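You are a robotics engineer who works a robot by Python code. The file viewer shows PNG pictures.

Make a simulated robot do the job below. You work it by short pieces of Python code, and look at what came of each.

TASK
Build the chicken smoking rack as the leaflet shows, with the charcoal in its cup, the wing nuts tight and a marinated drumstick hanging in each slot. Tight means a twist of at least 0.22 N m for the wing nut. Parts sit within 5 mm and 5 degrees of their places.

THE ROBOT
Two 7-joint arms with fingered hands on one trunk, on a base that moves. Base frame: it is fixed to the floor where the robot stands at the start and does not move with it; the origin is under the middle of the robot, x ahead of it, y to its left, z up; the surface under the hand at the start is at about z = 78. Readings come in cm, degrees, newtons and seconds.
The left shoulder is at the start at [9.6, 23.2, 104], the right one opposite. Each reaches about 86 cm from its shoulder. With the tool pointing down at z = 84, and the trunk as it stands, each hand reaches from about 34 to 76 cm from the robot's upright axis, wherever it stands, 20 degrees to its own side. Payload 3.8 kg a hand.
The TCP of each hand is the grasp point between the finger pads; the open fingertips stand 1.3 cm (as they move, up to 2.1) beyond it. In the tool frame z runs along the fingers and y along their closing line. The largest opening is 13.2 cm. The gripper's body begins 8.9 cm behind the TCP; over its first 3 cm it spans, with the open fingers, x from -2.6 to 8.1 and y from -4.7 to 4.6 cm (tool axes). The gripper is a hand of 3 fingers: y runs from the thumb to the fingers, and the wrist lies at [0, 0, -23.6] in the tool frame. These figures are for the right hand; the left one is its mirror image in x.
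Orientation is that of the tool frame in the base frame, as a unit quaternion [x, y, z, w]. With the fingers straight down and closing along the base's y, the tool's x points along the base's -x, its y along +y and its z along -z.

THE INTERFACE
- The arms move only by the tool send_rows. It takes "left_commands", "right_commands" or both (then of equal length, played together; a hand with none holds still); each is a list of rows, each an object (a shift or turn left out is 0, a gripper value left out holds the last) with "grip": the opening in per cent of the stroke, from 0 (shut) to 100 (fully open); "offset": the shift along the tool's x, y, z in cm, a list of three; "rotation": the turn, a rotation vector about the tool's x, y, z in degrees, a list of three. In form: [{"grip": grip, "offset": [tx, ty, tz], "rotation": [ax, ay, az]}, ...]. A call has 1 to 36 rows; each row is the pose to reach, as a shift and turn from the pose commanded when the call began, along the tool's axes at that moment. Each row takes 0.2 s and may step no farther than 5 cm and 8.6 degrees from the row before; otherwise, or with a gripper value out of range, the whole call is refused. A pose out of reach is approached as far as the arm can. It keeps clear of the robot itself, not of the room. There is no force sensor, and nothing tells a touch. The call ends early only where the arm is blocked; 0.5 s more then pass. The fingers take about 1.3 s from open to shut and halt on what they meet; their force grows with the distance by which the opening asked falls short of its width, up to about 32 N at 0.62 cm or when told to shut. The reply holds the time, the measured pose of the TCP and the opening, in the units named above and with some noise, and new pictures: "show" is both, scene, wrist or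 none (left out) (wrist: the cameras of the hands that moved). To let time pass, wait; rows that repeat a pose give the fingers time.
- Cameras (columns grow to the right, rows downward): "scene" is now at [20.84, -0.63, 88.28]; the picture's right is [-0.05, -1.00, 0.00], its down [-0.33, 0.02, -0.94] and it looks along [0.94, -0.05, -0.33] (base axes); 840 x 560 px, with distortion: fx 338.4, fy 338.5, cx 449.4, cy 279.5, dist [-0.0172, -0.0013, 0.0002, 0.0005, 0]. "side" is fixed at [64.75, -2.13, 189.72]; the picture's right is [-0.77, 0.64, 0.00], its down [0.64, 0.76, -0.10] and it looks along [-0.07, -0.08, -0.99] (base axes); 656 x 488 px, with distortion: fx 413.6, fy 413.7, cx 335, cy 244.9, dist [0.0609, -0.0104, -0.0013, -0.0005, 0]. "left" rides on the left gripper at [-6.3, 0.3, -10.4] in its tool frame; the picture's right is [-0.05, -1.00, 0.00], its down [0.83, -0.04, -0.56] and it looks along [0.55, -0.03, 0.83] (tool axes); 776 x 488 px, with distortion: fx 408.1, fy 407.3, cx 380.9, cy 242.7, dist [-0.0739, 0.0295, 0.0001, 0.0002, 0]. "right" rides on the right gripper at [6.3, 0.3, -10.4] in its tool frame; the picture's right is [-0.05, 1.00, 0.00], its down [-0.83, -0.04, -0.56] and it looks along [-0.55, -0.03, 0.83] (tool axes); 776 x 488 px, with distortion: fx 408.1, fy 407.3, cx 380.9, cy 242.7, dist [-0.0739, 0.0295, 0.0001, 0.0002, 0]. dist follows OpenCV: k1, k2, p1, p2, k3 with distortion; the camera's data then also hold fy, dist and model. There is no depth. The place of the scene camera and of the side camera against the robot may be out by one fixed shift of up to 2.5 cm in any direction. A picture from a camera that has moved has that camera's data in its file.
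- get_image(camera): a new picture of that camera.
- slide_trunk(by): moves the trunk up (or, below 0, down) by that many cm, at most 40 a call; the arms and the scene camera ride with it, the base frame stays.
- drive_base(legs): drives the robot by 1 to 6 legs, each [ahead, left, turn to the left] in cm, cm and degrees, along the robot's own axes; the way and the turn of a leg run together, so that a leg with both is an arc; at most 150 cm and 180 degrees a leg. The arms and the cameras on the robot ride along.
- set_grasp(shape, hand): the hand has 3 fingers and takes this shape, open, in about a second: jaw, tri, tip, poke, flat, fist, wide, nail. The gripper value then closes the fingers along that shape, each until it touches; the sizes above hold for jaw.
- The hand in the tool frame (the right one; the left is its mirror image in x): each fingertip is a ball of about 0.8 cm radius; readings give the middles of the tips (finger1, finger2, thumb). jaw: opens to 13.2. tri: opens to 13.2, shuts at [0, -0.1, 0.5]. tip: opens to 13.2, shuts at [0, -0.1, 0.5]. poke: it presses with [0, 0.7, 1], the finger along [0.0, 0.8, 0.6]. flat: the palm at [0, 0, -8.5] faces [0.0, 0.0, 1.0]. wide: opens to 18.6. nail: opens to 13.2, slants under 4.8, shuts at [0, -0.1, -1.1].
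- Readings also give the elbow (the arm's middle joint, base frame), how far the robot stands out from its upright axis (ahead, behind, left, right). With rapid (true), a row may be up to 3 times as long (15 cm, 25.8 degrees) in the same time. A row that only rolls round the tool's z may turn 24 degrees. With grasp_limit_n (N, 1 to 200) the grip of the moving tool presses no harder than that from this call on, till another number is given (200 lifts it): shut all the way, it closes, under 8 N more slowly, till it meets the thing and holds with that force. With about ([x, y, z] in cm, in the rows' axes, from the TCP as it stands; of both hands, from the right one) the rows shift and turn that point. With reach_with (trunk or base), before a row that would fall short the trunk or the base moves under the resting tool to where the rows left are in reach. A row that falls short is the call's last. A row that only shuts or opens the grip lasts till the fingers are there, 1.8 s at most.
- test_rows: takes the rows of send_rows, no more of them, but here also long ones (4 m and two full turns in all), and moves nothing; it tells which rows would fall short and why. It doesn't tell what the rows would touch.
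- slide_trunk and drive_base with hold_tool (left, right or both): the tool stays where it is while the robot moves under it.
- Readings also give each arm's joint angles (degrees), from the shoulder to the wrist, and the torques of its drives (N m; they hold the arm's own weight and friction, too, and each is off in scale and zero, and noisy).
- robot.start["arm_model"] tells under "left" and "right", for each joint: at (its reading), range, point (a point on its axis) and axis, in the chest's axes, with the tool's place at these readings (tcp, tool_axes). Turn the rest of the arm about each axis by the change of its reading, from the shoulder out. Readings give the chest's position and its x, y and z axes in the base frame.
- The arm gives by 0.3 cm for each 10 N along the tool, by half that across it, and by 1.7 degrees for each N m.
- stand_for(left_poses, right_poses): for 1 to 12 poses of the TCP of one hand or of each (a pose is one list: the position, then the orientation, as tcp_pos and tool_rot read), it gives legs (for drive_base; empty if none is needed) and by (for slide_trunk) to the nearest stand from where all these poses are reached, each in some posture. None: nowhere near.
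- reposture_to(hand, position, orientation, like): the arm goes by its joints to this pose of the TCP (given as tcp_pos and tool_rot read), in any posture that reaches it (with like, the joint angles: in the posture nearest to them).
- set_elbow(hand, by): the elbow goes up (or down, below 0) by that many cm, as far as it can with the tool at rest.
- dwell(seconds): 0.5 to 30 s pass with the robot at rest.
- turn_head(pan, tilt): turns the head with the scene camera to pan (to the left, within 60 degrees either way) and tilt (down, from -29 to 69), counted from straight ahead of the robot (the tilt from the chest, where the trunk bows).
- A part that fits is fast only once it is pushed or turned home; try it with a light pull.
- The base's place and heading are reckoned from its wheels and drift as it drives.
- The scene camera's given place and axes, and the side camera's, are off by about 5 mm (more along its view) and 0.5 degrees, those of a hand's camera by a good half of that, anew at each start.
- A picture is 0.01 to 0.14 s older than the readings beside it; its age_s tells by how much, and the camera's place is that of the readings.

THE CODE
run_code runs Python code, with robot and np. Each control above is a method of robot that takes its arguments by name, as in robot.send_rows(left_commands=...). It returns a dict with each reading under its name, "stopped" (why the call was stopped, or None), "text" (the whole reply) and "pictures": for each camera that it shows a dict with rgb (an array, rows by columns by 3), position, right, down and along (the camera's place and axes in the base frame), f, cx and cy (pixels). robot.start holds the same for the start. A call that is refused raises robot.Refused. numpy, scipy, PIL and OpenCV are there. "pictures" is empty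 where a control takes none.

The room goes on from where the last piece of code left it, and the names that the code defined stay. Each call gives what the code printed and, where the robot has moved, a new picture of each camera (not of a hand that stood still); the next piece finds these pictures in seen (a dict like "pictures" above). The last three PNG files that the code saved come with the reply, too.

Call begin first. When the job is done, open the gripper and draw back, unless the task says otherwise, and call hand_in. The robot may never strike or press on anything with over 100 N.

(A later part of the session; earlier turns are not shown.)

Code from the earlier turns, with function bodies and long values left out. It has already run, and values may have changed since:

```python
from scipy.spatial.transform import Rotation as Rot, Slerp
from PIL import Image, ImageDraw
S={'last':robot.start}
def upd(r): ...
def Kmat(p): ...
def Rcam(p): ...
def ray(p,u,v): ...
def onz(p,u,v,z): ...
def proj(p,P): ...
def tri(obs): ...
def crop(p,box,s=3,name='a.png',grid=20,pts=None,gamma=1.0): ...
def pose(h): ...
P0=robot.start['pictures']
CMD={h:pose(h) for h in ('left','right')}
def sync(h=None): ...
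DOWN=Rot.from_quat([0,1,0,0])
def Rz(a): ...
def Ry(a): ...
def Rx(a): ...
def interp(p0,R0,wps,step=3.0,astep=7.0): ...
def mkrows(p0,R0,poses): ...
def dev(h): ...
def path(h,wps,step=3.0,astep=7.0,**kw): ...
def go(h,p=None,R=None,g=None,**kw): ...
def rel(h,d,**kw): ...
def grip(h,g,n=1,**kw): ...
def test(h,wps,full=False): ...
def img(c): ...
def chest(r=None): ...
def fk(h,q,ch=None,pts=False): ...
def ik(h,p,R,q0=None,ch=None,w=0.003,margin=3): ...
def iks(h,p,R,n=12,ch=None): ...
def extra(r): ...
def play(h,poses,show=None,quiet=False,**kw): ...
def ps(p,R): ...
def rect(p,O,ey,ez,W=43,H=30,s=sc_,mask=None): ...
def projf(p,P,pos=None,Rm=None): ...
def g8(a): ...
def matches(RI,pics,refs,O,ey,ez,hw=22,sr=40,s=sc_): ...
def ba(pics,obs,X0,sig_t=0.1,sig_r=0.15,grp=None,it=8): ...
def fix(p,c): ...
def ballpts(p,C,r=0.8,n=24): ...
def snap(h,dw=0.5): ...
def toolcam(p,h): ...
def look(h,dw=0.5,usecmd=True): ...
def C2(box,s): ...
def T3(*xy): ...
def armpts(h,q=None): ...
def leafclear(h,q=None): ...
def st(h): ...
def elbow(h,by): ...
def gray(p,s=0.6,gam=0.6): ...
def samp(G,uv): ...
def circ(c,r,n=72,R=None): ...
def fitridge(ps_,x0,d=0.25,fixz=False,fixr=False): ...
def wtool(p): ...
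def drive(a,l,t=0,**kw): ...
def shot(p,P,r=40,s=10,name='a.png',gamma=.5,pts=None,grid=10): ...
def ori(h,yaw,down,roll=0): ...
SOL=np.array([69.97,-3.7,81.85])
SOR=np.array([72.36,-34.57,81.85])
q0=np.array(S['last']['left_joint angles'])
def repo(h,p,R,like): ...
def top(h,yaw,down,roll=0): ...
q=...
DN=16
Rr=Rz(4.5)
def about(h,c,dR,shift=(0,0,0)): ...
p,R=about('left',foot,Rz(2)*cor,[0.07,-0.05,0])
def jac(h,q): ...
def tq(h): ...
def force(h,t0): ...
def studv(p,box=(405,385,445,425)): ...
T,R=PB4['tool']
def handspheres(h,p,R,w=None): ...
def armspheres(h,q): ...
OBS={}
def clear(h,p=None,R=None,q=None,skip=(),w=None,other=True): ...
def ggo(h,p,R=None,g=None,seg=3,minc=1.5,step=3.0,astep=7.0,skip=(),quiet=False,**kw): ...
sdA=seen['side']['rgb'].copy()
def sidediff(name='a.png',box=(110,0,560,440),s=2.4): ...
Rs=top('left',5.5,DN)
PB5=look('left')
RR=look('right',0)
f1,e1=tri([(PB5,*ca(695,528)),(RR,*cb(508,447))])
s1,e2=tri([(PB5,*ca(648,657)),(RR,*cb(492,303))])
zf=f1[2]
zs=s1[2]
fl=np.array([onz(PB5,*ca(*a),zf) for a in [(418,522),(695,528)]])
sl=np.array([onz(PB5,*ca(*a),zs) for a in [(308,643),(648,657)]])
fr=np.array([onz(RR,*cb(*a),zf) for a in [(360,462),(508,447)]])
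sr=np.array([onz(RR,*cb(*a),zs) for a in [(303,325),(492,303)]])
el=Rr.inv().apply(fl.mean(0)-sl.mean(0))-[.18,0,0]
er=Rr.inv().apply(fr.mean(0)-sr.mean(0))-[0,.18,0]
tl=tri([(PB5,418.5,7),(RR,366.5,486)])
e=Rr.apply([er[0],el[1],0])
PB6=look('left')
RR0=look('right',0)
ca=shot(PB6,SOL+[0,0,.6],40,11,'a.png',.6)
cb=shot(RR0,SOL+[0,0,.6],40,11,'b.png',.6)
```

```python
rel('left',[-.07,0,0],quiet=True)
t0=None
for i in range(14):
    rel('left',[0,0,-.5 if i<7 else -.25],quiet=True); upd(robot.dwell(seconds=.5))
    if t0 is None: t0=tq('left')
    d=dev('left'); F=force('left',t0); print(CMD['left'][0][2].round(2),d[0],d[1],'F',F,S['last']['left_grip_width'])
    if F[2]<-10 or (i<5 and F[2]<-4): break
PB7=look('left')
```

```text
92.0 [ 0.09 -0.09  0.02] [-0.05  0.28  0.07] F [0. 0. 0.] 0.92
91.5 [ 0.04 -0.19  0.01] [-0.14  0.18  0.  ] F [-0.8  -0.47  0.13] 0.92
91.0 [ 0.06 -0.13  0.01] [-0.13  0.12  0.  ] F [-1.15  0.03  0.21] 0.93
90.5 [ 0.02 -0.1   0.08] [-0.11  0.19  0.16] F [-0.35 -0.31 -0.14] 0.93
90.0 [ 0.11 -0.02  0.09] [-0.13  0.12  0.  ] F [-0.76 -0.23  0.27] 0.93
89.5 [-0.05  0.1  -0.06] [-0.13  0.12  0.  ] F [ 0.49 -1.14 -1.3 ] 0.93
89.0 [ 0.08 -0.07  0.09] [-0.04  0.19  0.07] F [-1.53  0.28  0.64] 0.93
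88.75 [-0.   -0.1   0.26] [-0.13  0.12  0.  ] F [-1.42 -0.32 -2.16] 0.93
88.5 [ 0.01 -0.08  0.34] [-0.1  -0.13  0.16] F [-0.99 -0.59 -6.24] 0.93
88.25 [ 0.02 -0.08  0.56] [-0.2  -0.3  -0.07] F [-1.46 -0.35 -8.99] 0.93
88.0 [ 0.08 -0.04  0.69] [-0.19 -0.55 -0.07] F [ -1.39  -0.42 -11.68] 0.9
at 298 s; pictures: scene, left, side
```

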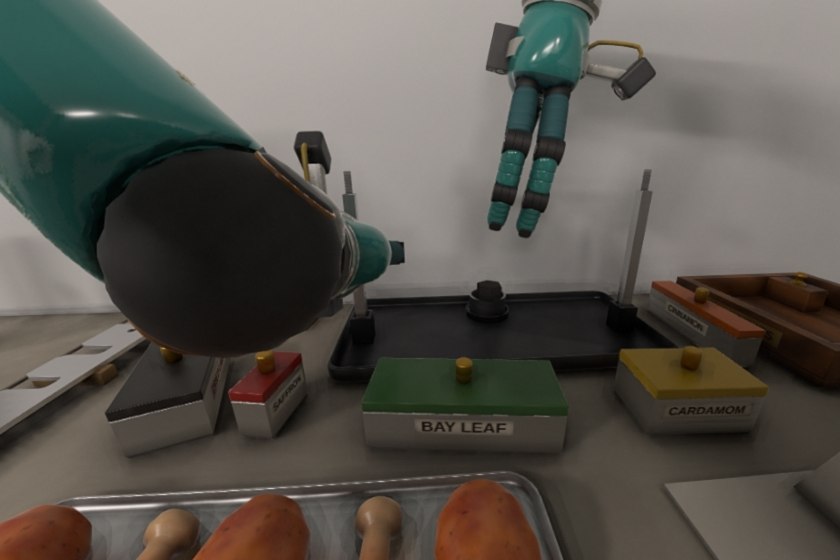

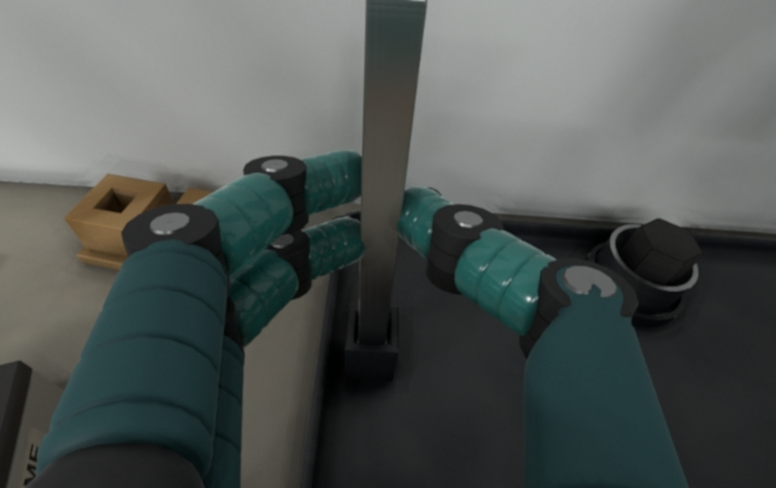

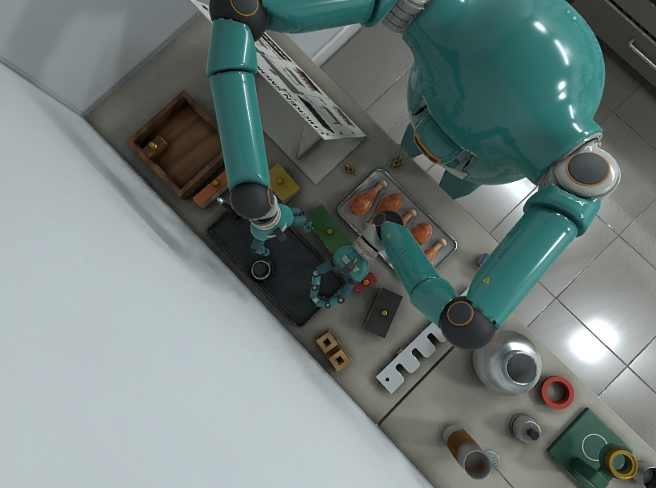

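```python
rel('left',[0,0,.7],quiet=True)
grip('left',12,quiet=True); grip('left',28)
ggo('left',[65.5,-3,91],top('left',0,22),step=1.5)
OBS['postL']=np.array([[*SOL[:2],z] for z in np.arange(82,98,1.)])
ggo('left',[63,8,98],top('left',-5,45))
print(S['last']['left_joint angles'])
test('left',[([58,20,100],top('left',0,75)),([55,23,96],top('left',0,90)),([54,23.5,80],top('left',0,90))])
```

```text
[300.0] left p=[69.8  -3.41 88.77] dev=[0.06 0.07 0.07] drot=[-0.04  0.12  0.07] w=3.69 q=[110.4, 39.1, -115.9, 118.8, 9.7, -97.5, -136.6] el=[51.51, 16.86, 114.48] lc=20.1  
[302.5] left p=[65.47 -3.09 91.02] dev=[-0.03 -0.09  0.02] drot=[ 0.16 -0.14 -0.03] w=3.74 q=[114.7, 45.9, -115.7, 131.7, 12.1, -95.0, -138.9] el=[50.69, 19.94, 117.87] lc=21.3  
     min clearance (4.2, 'clutter')
[304.8] left p=[63.16  8.11 97.91] dev=[ 0.16  0.11 -0.09] drot=[-0.11 -0.07 -0.13] w=3.72 q=[136.4, 82.7, -120.6, 139.5, 45.1, -57.1, -172.2] el=[36.78, 34.62, 128.13] lc=34.2  
     min clearance (3.8, 'postL')
[136.4, 82.7, -120.6, 139.5, 45.1, -57.1, -172.2]
left hand would fall short: row 1, 2, 3 (row 1: joint 3, 7 at its end (1 is at the shoulder); short by 10.9 cm and 25.0 degrees; another posture of the arm reaches the last pose; with reach_with the robot looks for a place from which the rows are in reach)
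left fingertips at the last pose, as now bent (base frame): [[55.3, 26.2, 79.5], [52.9, 26.1, 79.5], [54.1, 20.8, 79.6]]
at 305 s; pictures: scene, left, side
```

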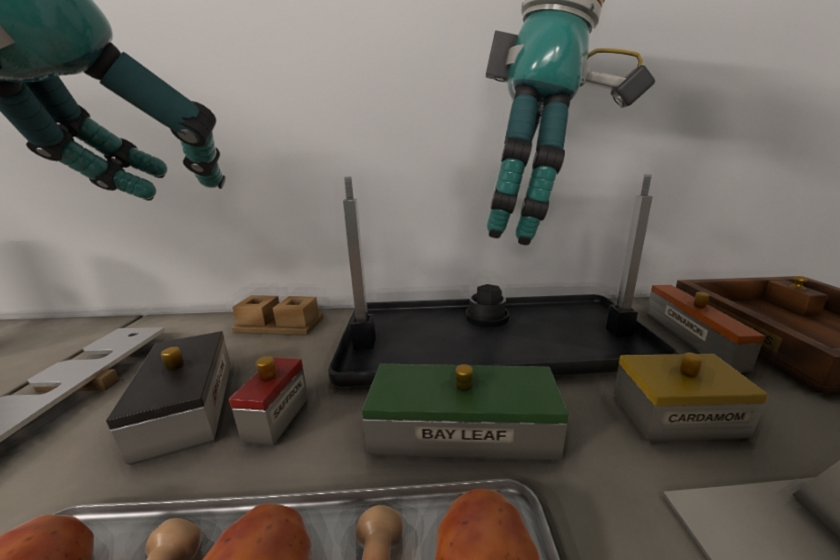

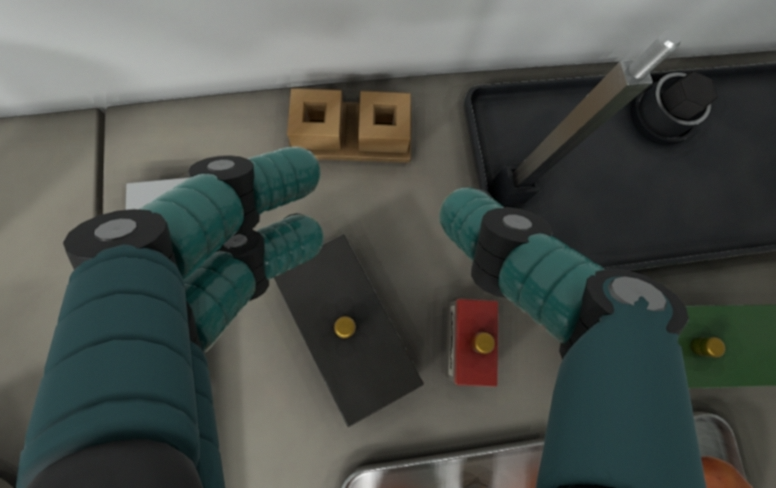

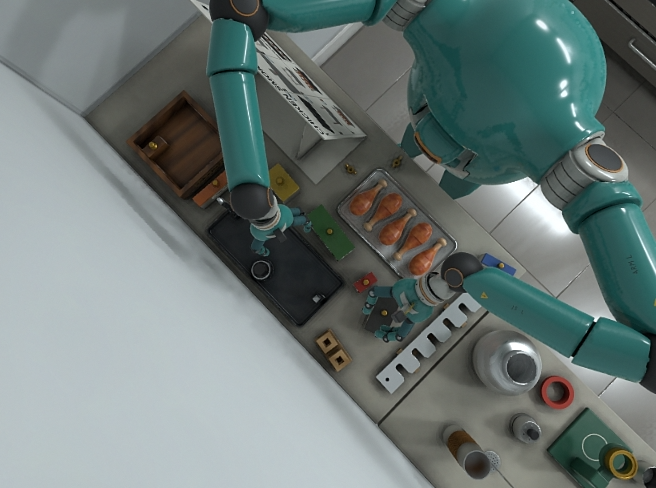

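```python
ggo('left',[60,16,104],top('left',-5,45))
p=[56,22,102]; R=DOWN
q,e=ik('left',p,R,[135,85,-110,115,-70,80,-20]); print(q,e,armpts('left',q))
q0=np.array(S['last']['left_joint angles'])
for t in np.linspace(0,1,9):
    qq=q0+(q-q0)*t; P_,R_=fk('left',qq); print(P_,clear('left',P_,Rot.from_matrix(R_),qq))
for pp,RR_ in (([54,23.5,80],DOWN),([71.2,-19.1,99],Rz(92)*DOWN),([71.4,-22,99],Rz(92)*DOWN),([71.4,-22,99],Rz(92)*Ry(8)*DOWN)):
    print(ik('left',pp,RR_,q))
```

```text
[305.7] left p=[ 62.07  10.84 100.13] dev=[ 1.32 -3.16 -2.37] drot=[-0.15 -0.07 -0.02] w=3.72 q=[161.5, 85.1, -145.6, 140.7, 47.7, -48.2, -173.6] el=[32.59, 34.6, 131.64] lc=37.6  {'left hand out of reach, approached as far as the arm can': 'row 2 (row 2: joint 3, 7 at its end (1 is at the shoulder); short by 1.5 cm and 0.0 degrees)'}
Traceback (most recent call last):
  File "code73", line 2, in <module>
    ggo('left',[60,16,104],top('left',-5,45))
    ~~~^^^^^^^^^^^^^^^^^^^^^^^^^^^^^^^^^^^^^^
  File "code67", line 38, in ggo
    r=play(h,ch,quiet=True,**kw)
  File "code8", line 14, in play
    st(h); sync(h); raise RuntimeError('stopped: '+str(r['stopped'])+str(ex))
                    ^^^^^^^^^^^^^^^^^^^^^^^^^^^^^^^^^^^^^^^^^^^^^^^^^^^^^^^^^
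RuntimeError: stopped: None{'left hand out of reach, approached as far as the arm can': 'row 2 (row 2: joint 3, 7 at its end (1 is at the shoulder); short by 1.5 cm and 0.0 degrees)'}
at 306 s; pictures: scene, left, side
```

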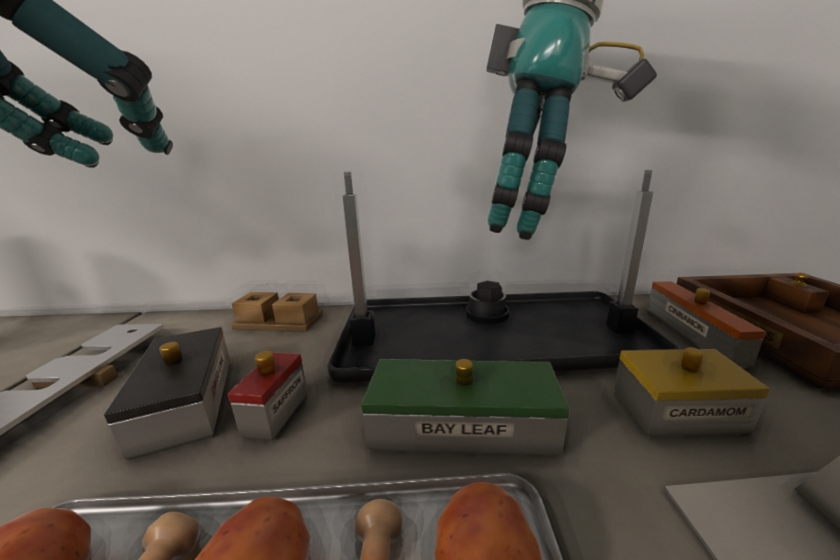

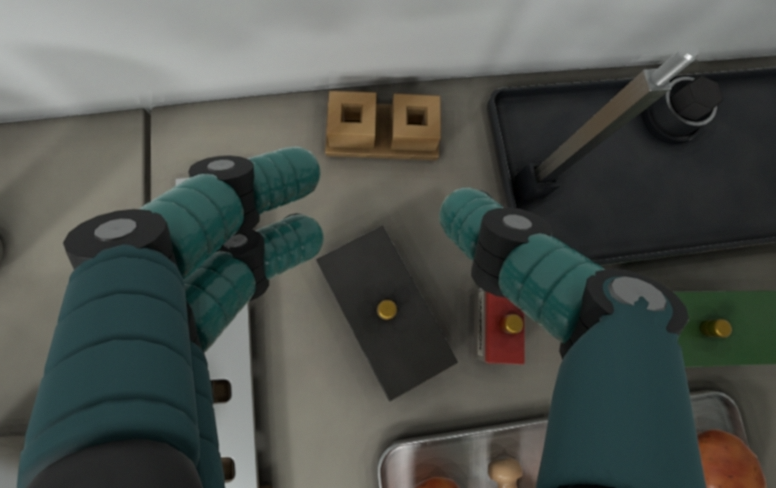

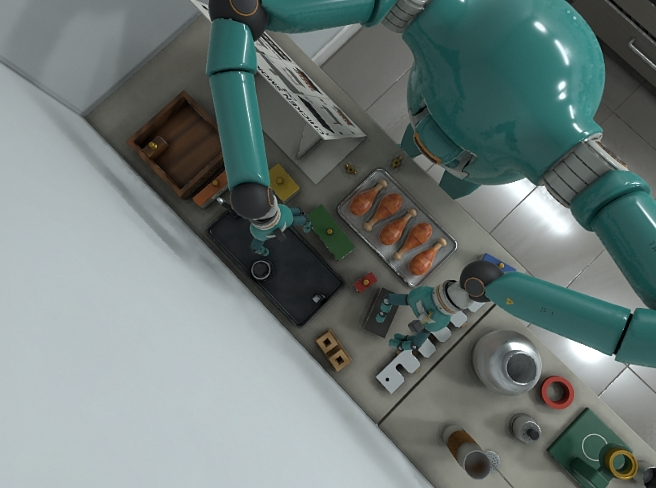

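```python
def repocheck(h,p,R,like,n=9):
    q,e=ik(h,p,R,like); print('q',q,round(e,2),'elbow',armpts(h,q)[1])
    q0=np.array(S['last'][h+'_joint angles'])
    for t in np.linspace(0,1,n):
        qq=q0+(q-q0)*t; P_,R_=fk(h,qq); c=clear(h,P_,Rot.from_matrix(R_),qq); k=min(c,key=c.get); print('  ',P_,k,c[k])
    return q
p=[56,22,104]; R=DOWN
q=repocheck('left',p,R,[135,85,-110,115,-70,80,-20])
for pp,RR_ in (([54,23.5,80],DOWN),([71.2,-19.1,99],Rz(92)*DOWN),([71.4,-22,99],Rz(92)*DOWN),([71.4,-22,99],Rz(92)*Ry(8)*DOWN)):
    print(ik('left',pp,RR_,q))
```

```text
q [ 138.97   96.12 -106.38  110.08  -67.64   89.96  -51.7 ] 0.0 elbow [ 30.95  38.3  126.53]
   [ 62.04  10.82 100.12] postL 13.6
   [ 64.96   3.78 105.07] postL 10.4
   [ 64.44  -1.66 109.42] postL 10.7
   [ 61.71  -4.72 111.65] other 11.4
   [ 58.45  -4.92 111.25] other 12.6
   [ 56.09  -2.03 108.82] postL 14.7
   [ 55.27   3.83 105.78] postL 15.9
   [ 55.62  12.18 103.76] wall 14.7
   [ 56.  22. 104.] wall 13.5
(array([ 112.08,   90.4 , -118.38,  116.  ,  -88.87,   54.46,  -45.19]), 0.002028226290313862)
(array([ 132.2 ,   16.37, -106.8 ,   41.89,  -51.4 ,   84.21,   48.85]), 0.006892264862195826)
(array([ 130.16,    7.67, -103.68,   27.25,  -53.76,   89.36,   45.6 ]), 0.015503550786337136)
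(array([ 131.41,   17.28, -105.1 ,   42.91,  -48.09,   78.27,   48.58]), 0.0065482388452391205)
at 306 s; pictures: none, as the robot has not moved
```

```python
repo('left',p,R,q)
grip('left',100,quiet=True)
ggo('left',[66,23.5,98],DOWN); PL0=look('left')
ggo('left',[55,23.5,92],DOWN); PL1=look('left')
ggo('left',[45,21,96],Rz(0)*DOWN); PL2=look('left')
for p_,n in zip((PL0,PL1,PL2),'abc'): crop(p_,(200,0,560,488),2.4,n+'.png')
```

```text
[309.6] left p=[ 55.86  22.06 103.98] dev=[-0.14  0.06 -0.02] drot=[-0.11  0.   -0.23] w=3.77 q=[136.0, 96.4, -102.5, 110.0, -68.0, 91.0, -51.5] el=[30.91, 38.31, 126.22] lc=41.2  
[312.7] left p=[66.07 23.58 97.98] dev=[ 0.07  0.08 -0.02] drot=[-0.23  0.23 -0.23] w=13.16 q=[123.7, 82.2, -103.1, 87.9, -69.6, 82.4, -62.9] el=[38.53, 34.92, 124.4] lc=41.1  
     min clearance (3.4, 'wall')
[315.0] left p=[55.09 23.49 92.02] dev=[ 0.09 -0.01  0.02] drot=[ 0.   -0.11 -0.23] w=13.16 q=[118.9, 97.6, -105.3, 116.4, -78.5, 73.6, -50.8] el=[30.96, 39.89, 123.42] lc=41.2  
     min clearance (5.6, 'wall')
[317.5] left p=[45.08 21.03 96.13] dev=[0.08 0.03 0.13] drot=[ 0.    0.   -0.23] w=13.16 q=[122.9, 111.3, -98.5, 137.6, -76.3, 81.9, -40.9] el=[23.88, 41.54, 123.29] lc=41.2  
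     min clearance (3.9, 'jug')
at 318 s; pictures: scene, left, side, a.png, b.png, c.png
```

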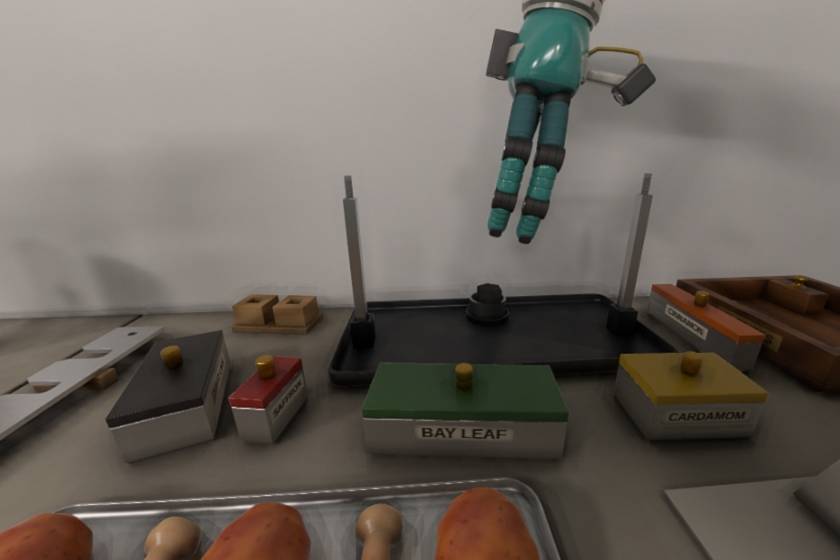

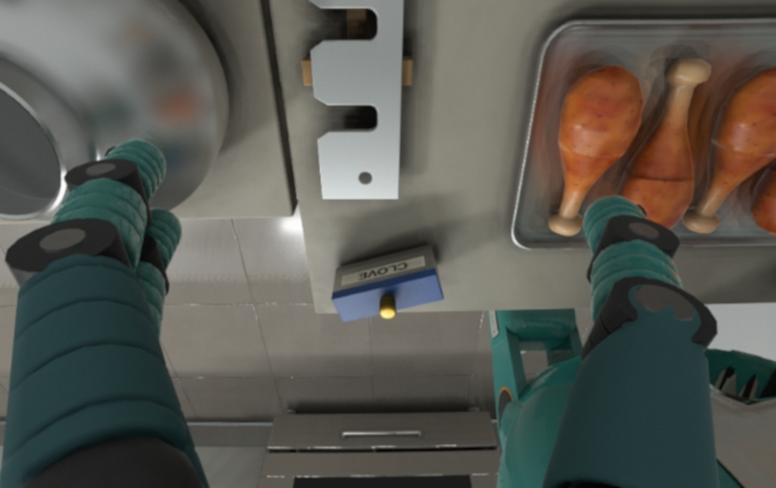

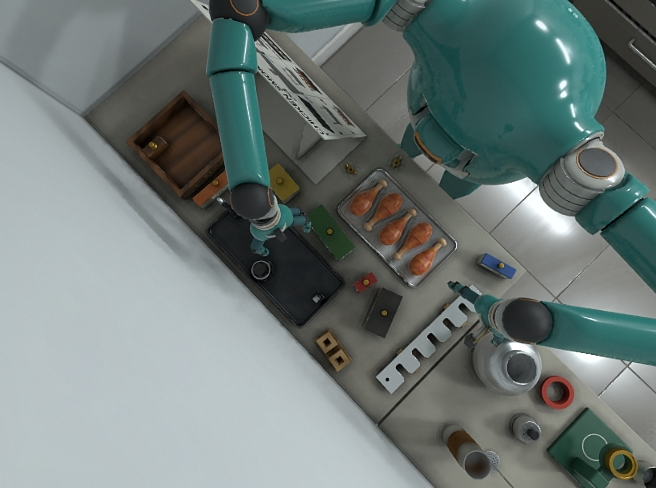

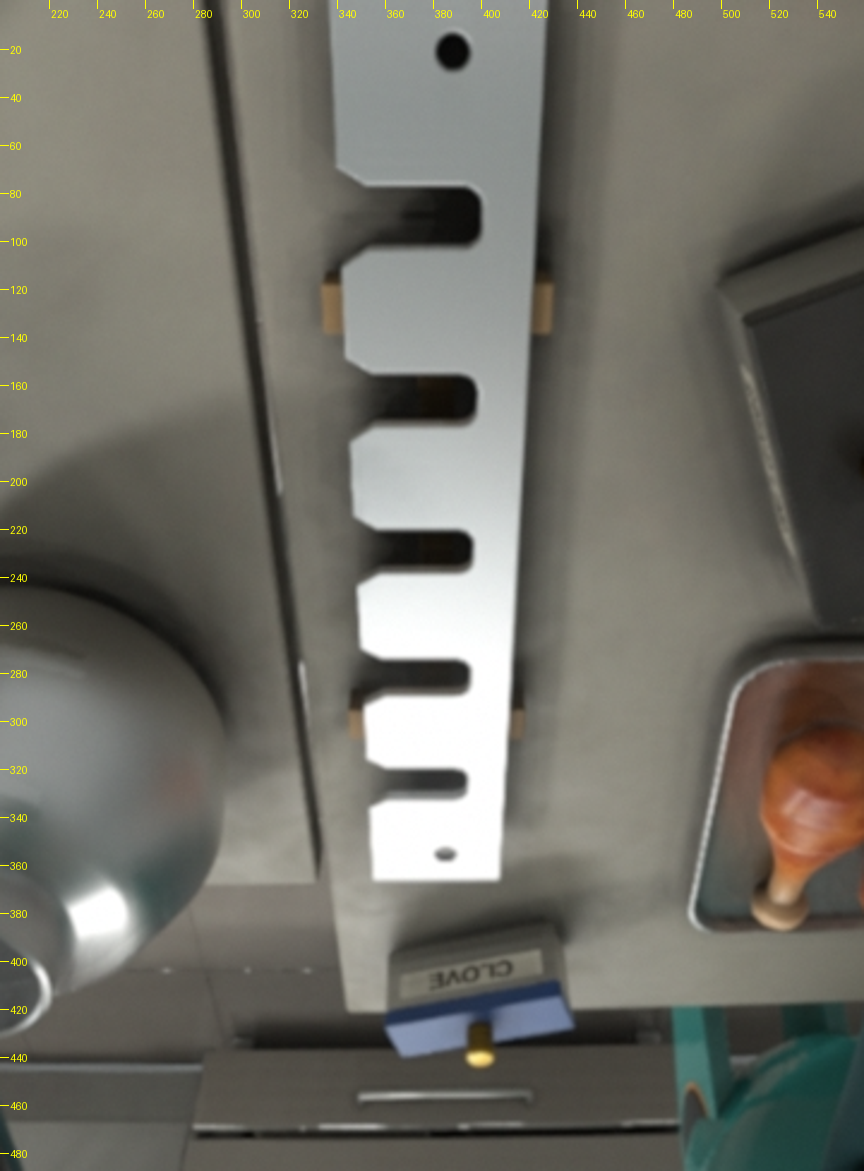

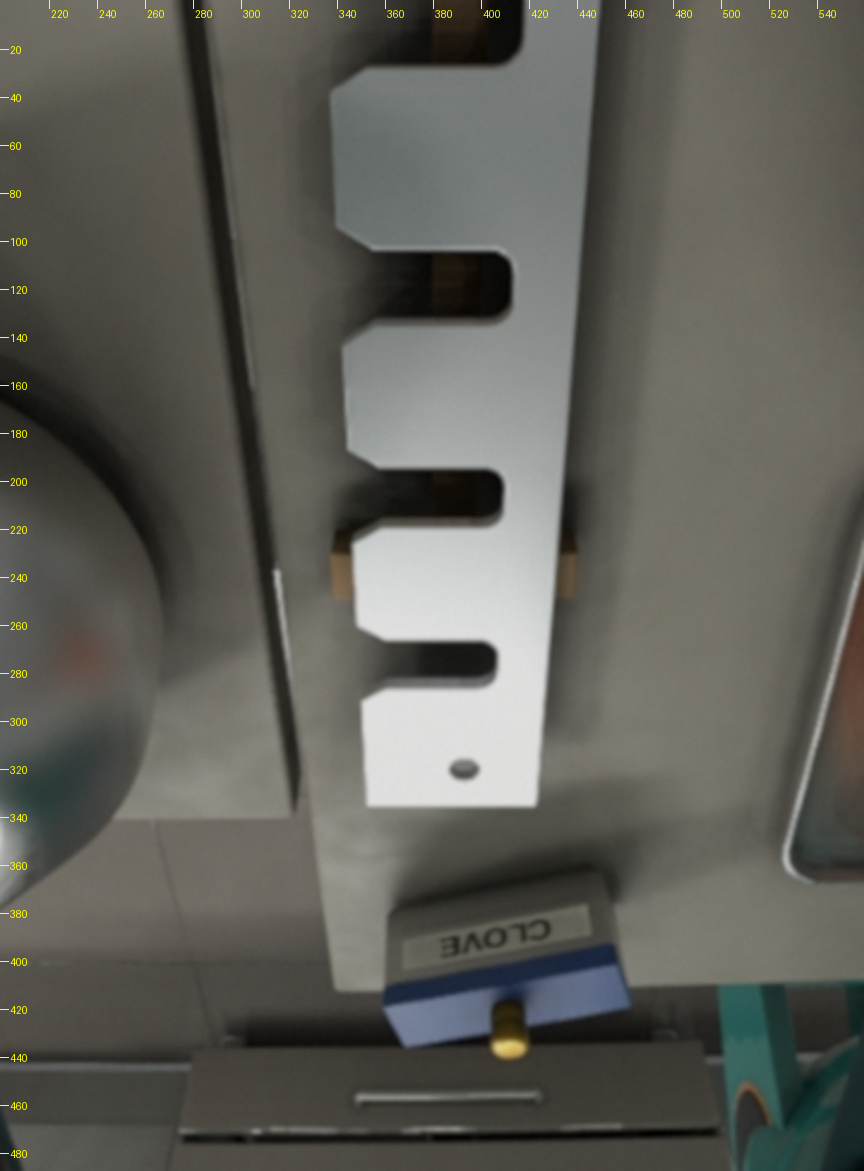

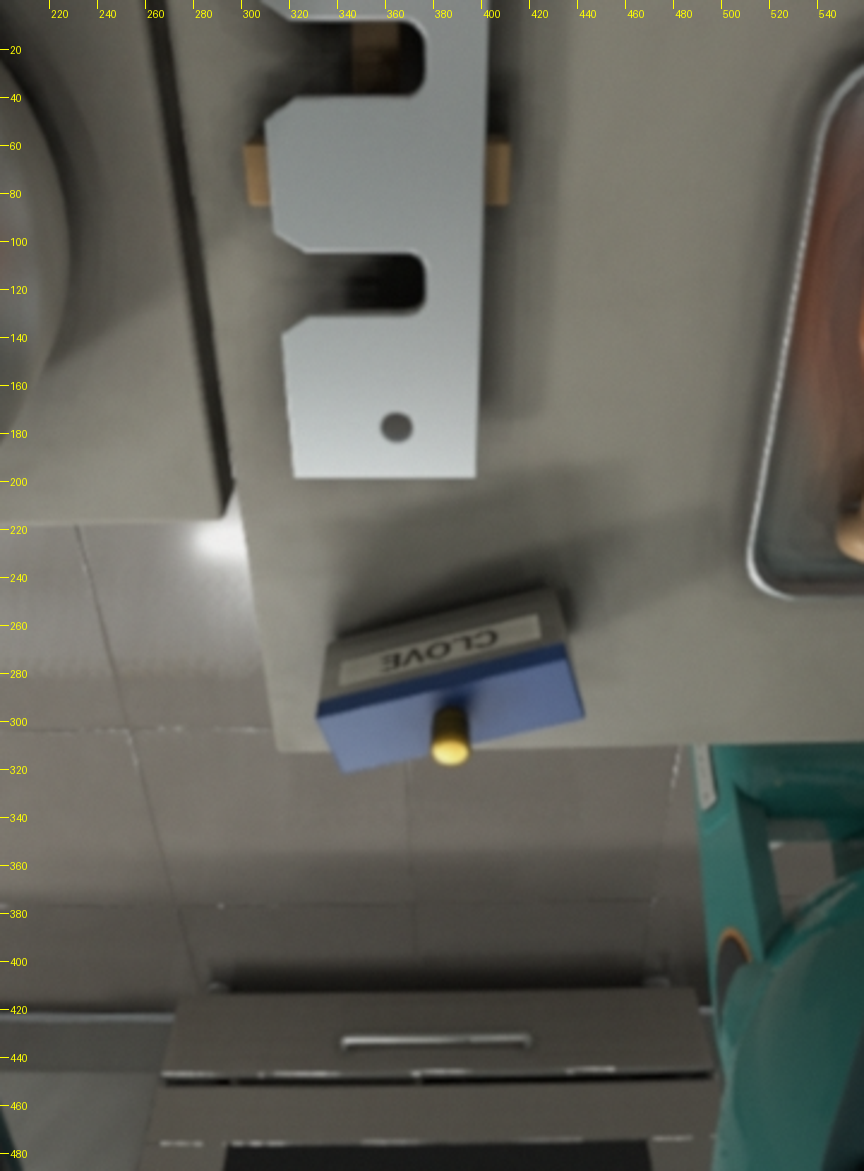

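```python
c=C2((200,0),2.4); PLs=(PL0,PL1,PL2)
def T3(*xy): return tri([(p,*c(*q)) for p,q in zip(PLs,xy) if q is not None])
F={}
for n,xy in dict(hole=[(445,854),(464,769),(396,427)],c1=[(372,880),(367,806),(294,477)],c2=[(500,880),(537,806),(476,477)],
   t4a=[(366,758),(357,626),(274,232)],t4b=[(363,706),(352,542),(265,122)],t3a=[(360,648),(347,451),None],t3b=[(357,586),(342,346),None],t2a=[(354,515),(336,227),None],t2b=[(350,441),(330,92),None]).items():
    F[n],e=T3(*xy); print(n,F[n],e)
ZP=np.mean([v[2] for v in F.values()]); print(ZP)
h1=onz(PL0,*c(453,51),ZP); h2=onz(PL2,*c(396,427),ZP); print(h1,h2,np.linalg.norm(h1-h2)); ang=np.degrees(np.arctan2(*(h1-h2)[[1,0]])); print(ang)
PC=(h1+h2)/2; Rp=Rz(ang)
loc=lambda p,X,Y: Rp.inv().apply(onz(p,*c(X,Y),ZP)-PC)[:2]
print('hole dia',loc(PL0,436,51)-loc(PL0,470,51), loc(PL2,380,427)-loc(PL2,413,427))
print('mid slot',[loc(PL1,*a) for a in [(336,227),(373,249),(500,249),(515,285),(495,323),(375,323),(342,346),(586,200)]])
print('slot1',[loc(PL0,*a) for a in [(337,166),(365,185),(465,185),(482,215),(465,247),(368,247),(342,268),(539,200)]])
print('end',loc(PL2,294,477),loc(PL2,476,477))
ggo('left',[54,21,98],DOWN,60)
ggo('right',[64,-9,104],Rz(40)*Ry(-12)*DOWN,100); SLa=look('right')
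ggo('right',[66,-4,103],Rz(-10)*Ry(-12)*DOWN); SLb=look('right')
ggo('right',[67,-33,103],Rz(10)*Ry(-12)*DOWN); SRa=look('right')
ggo('right',[68,-27,103],Rz(-55)*Ry(-12)*DOWN); SRb=look('right')
def tile(items,name='a.png',r=30,s=9,gamma=.8,cols=2):
    ims=[];cs=[]
    for it in items:
        p,P=it[:2]; u,v=proj(p,P); box=(int(u-r),int(v-r),int(u+r),int(v+r))
        ims.append(np.array(crop(p,box,s,'tmp_.jpg',10,projf(p,it[2]) if len(it)>2 else None,gamma).resize((2*r*s,2*r*s))))
        cs.append(box)
    while len(ims)%cols: ims.append(ims[0]*0)
    Image.fromarray(np.vstack([np.hstack(ims[i:i+cols]) for i in range(0,len(ims),cols)])).save(name)
    def at(X,Y):
        k=int(Y//(2*r*s))*cols+int(X//(2*r*s)); return (items[k][0],cs[k][0]+(X%(2*r*s))/s-.5,cs[k][1]+(Y%(2*r*s))/s-.5)
    return at
at=tile([(SLa,[*SOL[:2],96]),(SLb,[*SOL[:2],96]),(SRa,[*SOR[:2],96]),(SRb,[*SOR[:2],96])],r=40,s=7)
```

```text
hole [38.97 21.69 79.88] [0.03, 0.05, 0.04]
c1 [37.17 24.81 79.94] [0.04, 0.06, 0.01]
c2 [37.46 19.17 79.96] [0.03, 0.05, 0.06]
t4a [44.54 25.16 79.89] [0.04, 0.06, 0.02]
t4b [47.32 25.31 79.87] [0.02, 0.03, 0.02]
t3a [49.91 25.46 79.56] [0.02, 0.02]
t3b [52.85 25.58 79.8 ] [0.02, 0.02]
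t2a [55.66 25.72 79.64] [0.01, 0.01]
t2b [58.56 25.83 79.92] [0.02, 0.02]
79.82833879344003
[70.03 23.21 79.83] [38.95 21.73 79.83] 31.119288154247155
2.7271232086221273
hole dia [-0.   0.9] [-0.    0.99]
mid slot [array([1.37, 3.16]), array([0.87, 2.33]), array([ 0.87, -0.61]), array([ 0.03, -0.99]), array([-0.89, -0.55]), array([-0.9 ,  2.33]), array([-1.47,  3.15]), array([ 1.99, -2.51])]
slot1 [array([12.64,  3.2 ]), array([12.13,  2.44]), array([12.13, -0.38]), array([11.31, -0.88]), array([10.4 , -0.41]), array([10.39,  2.41]), array([9.78, 3.19]), array([11.74, -2.49])]
end [-17.25   3.19] [-17.24  -2.44]
[320.0] left p=[53.94 20.87 98.08] dev=[-0.06 -0.13  0.08] drot=[ 0.    0.11 -0.23] w=7.92 q=[121.1, 98.1, -95.4, 118.7, -73.4, 83.6, -46.5] el=[30.54, 39.28, 124.35] lc=41.2  
     min clearance (4.9, 'jug')
[322.9] right p=[ 63.92  -9.11 103.99] dev=[-0.08 -0.11 -0.01] drot=[-0.02 -0.08 -0.41] w=13.14 q=[142.7, 40.1, -104.0, 88.1, 120.6, -65.6, -60.9] el=[46.38, -38.41, 132.29] lc=17.1  
     min clearance (8.4, 'wall')
[326.3] right p=[ 65.84  -4.1  102.85] dev=[-0.16 -0.1  -0.15] drot=[ 0.17  0.35 -0.14] w=13.14 q=[146.2, 21.5, -112.7, 69.3, 127.3, -70.1, -15.3] el=[45.42, -27.98, 132.2] lc=17.4  
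     min clearance (8.1, 'postL')
[330.7] right p=[ 67.12 -33.08 102.85] dev=[ 0.12 -0.08 -0.15] drot=[ 0.44  0.17 -0.03] w=13.14 q=[144.4, 68.1, -119.3, 99.6, 115.0, -64.5, -51.4] el=[40.32, -53.02, 132.81] lc=19.9  
     min clearance (5.2, 'postL')
[334.9] right p=[ 68.03 -27.08 102.9 ] dev=[ 0.03 -0.08 -0.1 ] drot=[0.07 0.07 0.07] w=13.14 q=[145.9, 48.9, -120.3, 87.1, 119.8, -74.5, 17.1] el=[44.67, -43.37, 133.74] lc=18.6  
     min clearance (6.5, 'wall')
at 335 s; pictures: scene, right, left, side, a.png
```

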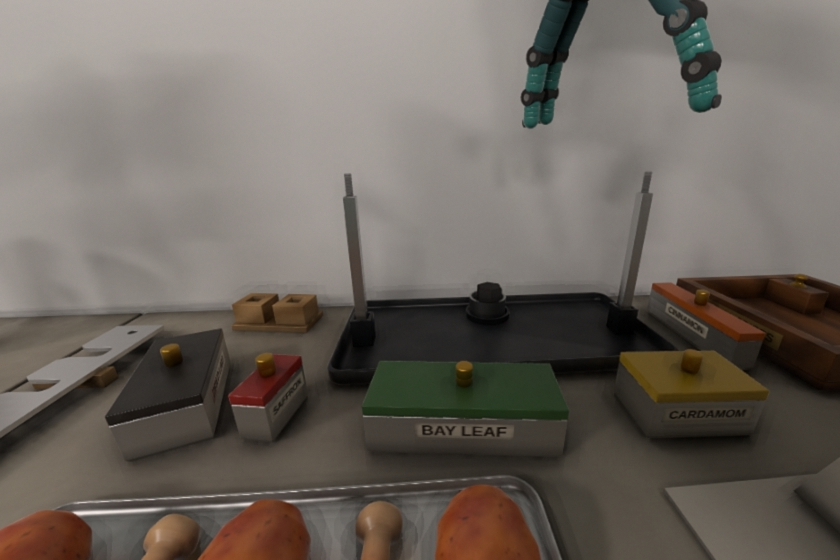

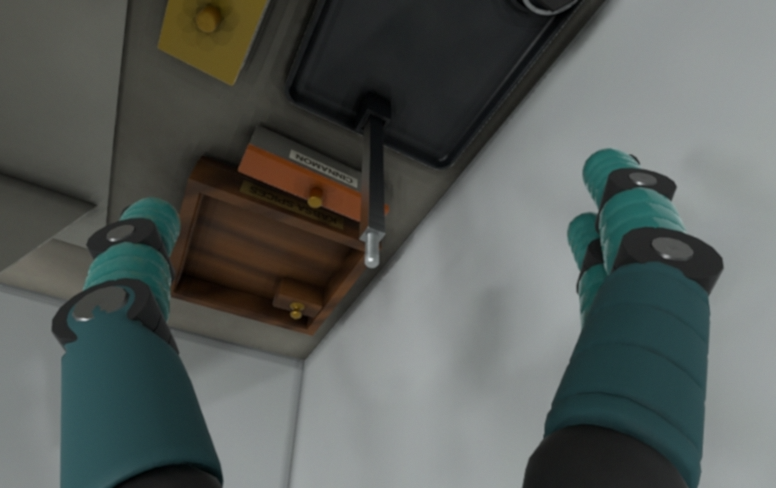

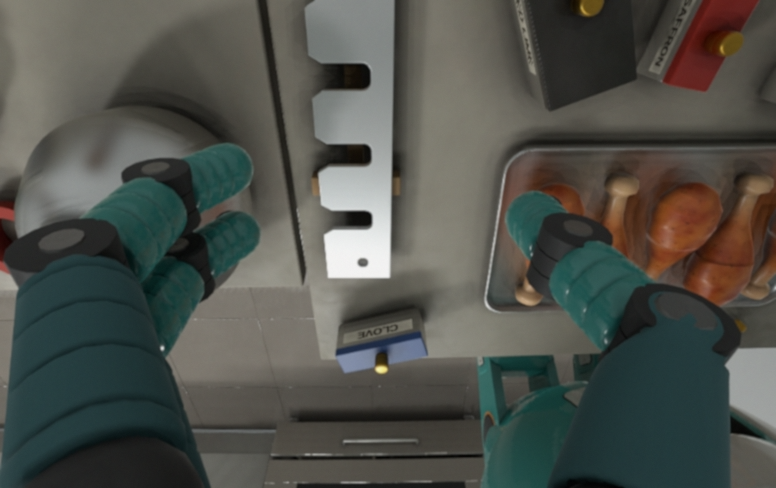

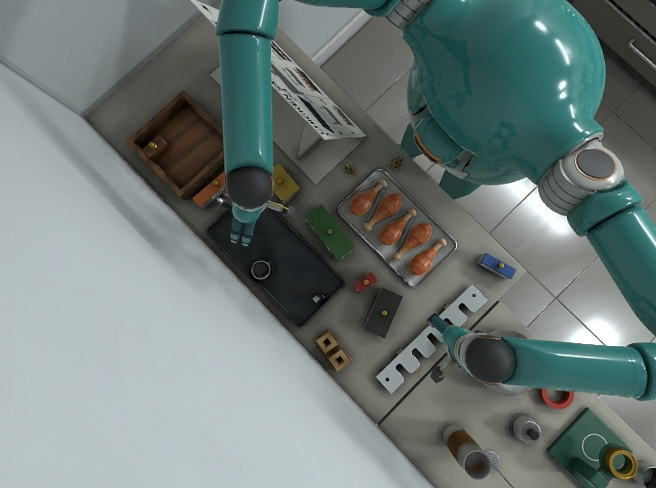

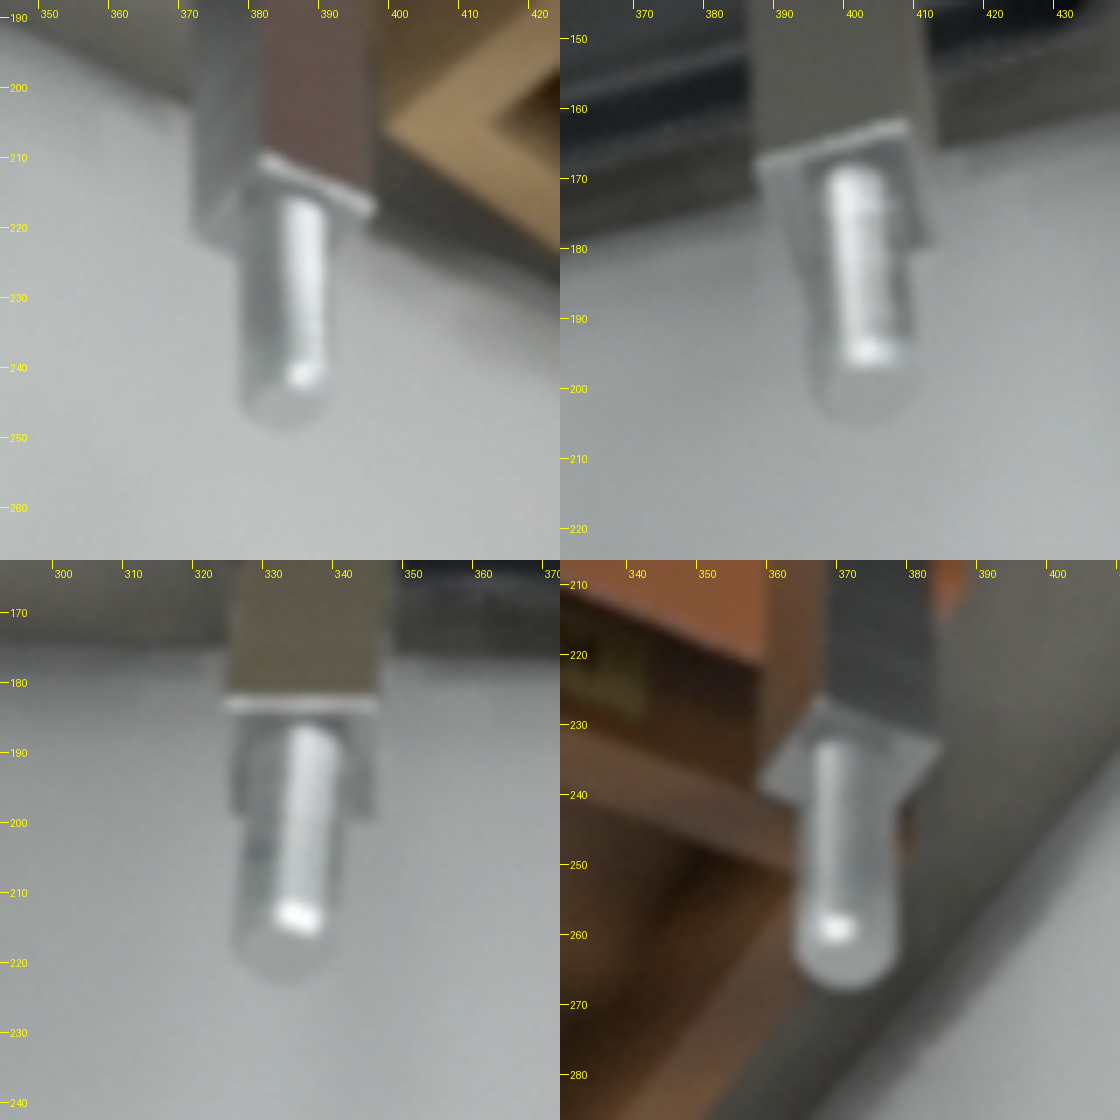

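```python
print('L top',tri([at(284,402),at(863,388)])); print('L sh',tri([at(261,157),at(755,162)]),tri([at(378,207),at(908,122)]))
print('R top',tri([at(286,947),at(848,955)])); print('R sh',tri([at(222,703),at(754,783)]),tri([at(380,703),at(820,696)]),tri([at(376,820),at(943,745)]))
for z in (96.95,):
    print(onz(*at(284,402),z),onz(*at(863,388),z),onz(*at(286,947),z),onz(*at(848,955),z))
print(onz(*at(795,955),96.95)-onz(*at(900,955),96.95))
s=look('scene',0); at2=tile([(s,[*SOL[:2],96]),(s,[*SOR[:2],96])],'a.png',r=25,s=10)
```

```text
L top (array([70.08, -3.66, 97.14]), [0.08, 0.08])
L sh (array([69.55, -4.26, 94.98]), [0.08, 0.08]) (array([69.41, -3.1 , 95.01]), [0.06, 0.06])
R top (array([ 72.37, -34.53,  97.17]), [0.03, 0.03])
R sh (array([ 71.81, -35.17,  95.03]), [0.02, 0.02]) (array([ 71.74, -33.98,  94.98]), [0.01, 0.01]) (array([ 72.94, -33.94,  94.95]), [0.02, 0.02])
[70.34 -3.5  96.95] [70.13 -3.67 96.95] [ 72.53 -34.52  96.95] [ 72.53 -34.77  96.95]
[-0.73 -0.46  0.  ]
at 335 s; pictures: a.png
```

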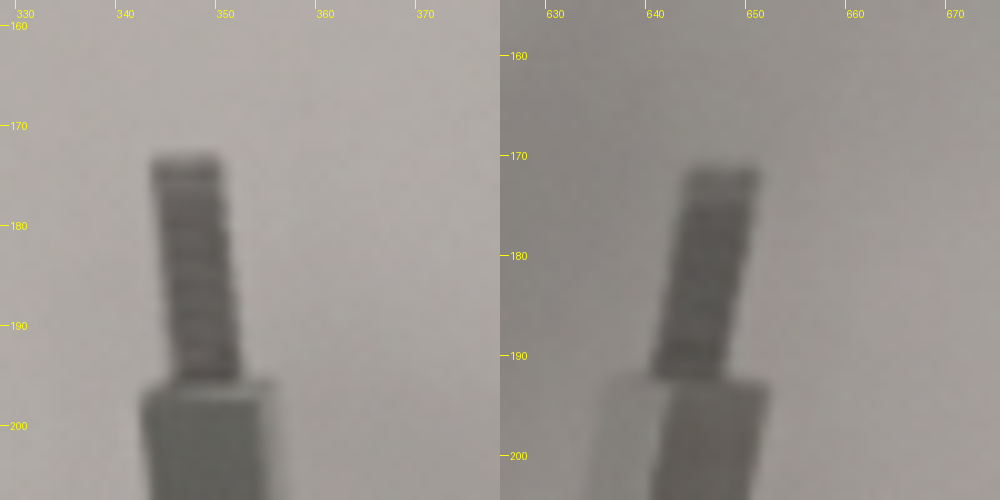

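```python
STL=np.array([70.08,-3.65,97.15]); STR=np.array([72.37,-34.54,97.16])
ggo('right',[66,-42,108],Rz(20)*Ry(-10)*DOWN)
Rgp=Rz(ang)*DOWN; gp=PC+Rp.apply([0,0.36,0]); gp[2]=80.05
ggo('left',gp+[0,0,5],Rgp,58,skip=('clutter',))
PL3=look('left'); T,R=PL3['tool']; print('tool',T,'target',gp)
mod=np.array([[1.4,3.17,0],[-1.45,3.17,0],[.87,2.35,0],[-.89,2.35,0],[-4.25,3.17,0],[-7.05,3.17,0],[-15.53,0,0],[-17.25,3.19,0],[-17.25,-2.46,0],[0,-2.47,0],[-5,-2.47,0],[4.25,3.17,0]])
crop(PL3,(200,0,560,488),2.4,'a.png',20,projf(PL3,PC+Rp.apply(mod)))
```

```text
[340.7] right p=[ 65.96 -42.08 107.81] dev=[-0.04 -0.08 -0.19] drot=[ 0.02 -0.13 -0.11] w=13.14 q=[142.7, 81.0, -111.1, 94.6, 115.5, -79.1, -74.0] el=[36.07, -58.82, 130.7] lc=20.6  
     min clearance (7.1, 'wall')
[342.7] left p=[54.6  22.84 85.1 ] dev=[0.13 0.01 0.05] drot=[-0.11 -0.12 -0.09] w=7.62 q=[105.3, 93.5, -102.4, 117.1, -86.0, 64.7, -43.8] el=[32.83, 39.66, 121.0] lc=41.3  
     min clearance (4.9, 'jug')
tool [54.49 22.79 85.1 ] target [54.47 22.83 80.05]
at 343 s; pictures: scene, right, left, side, a.png
```

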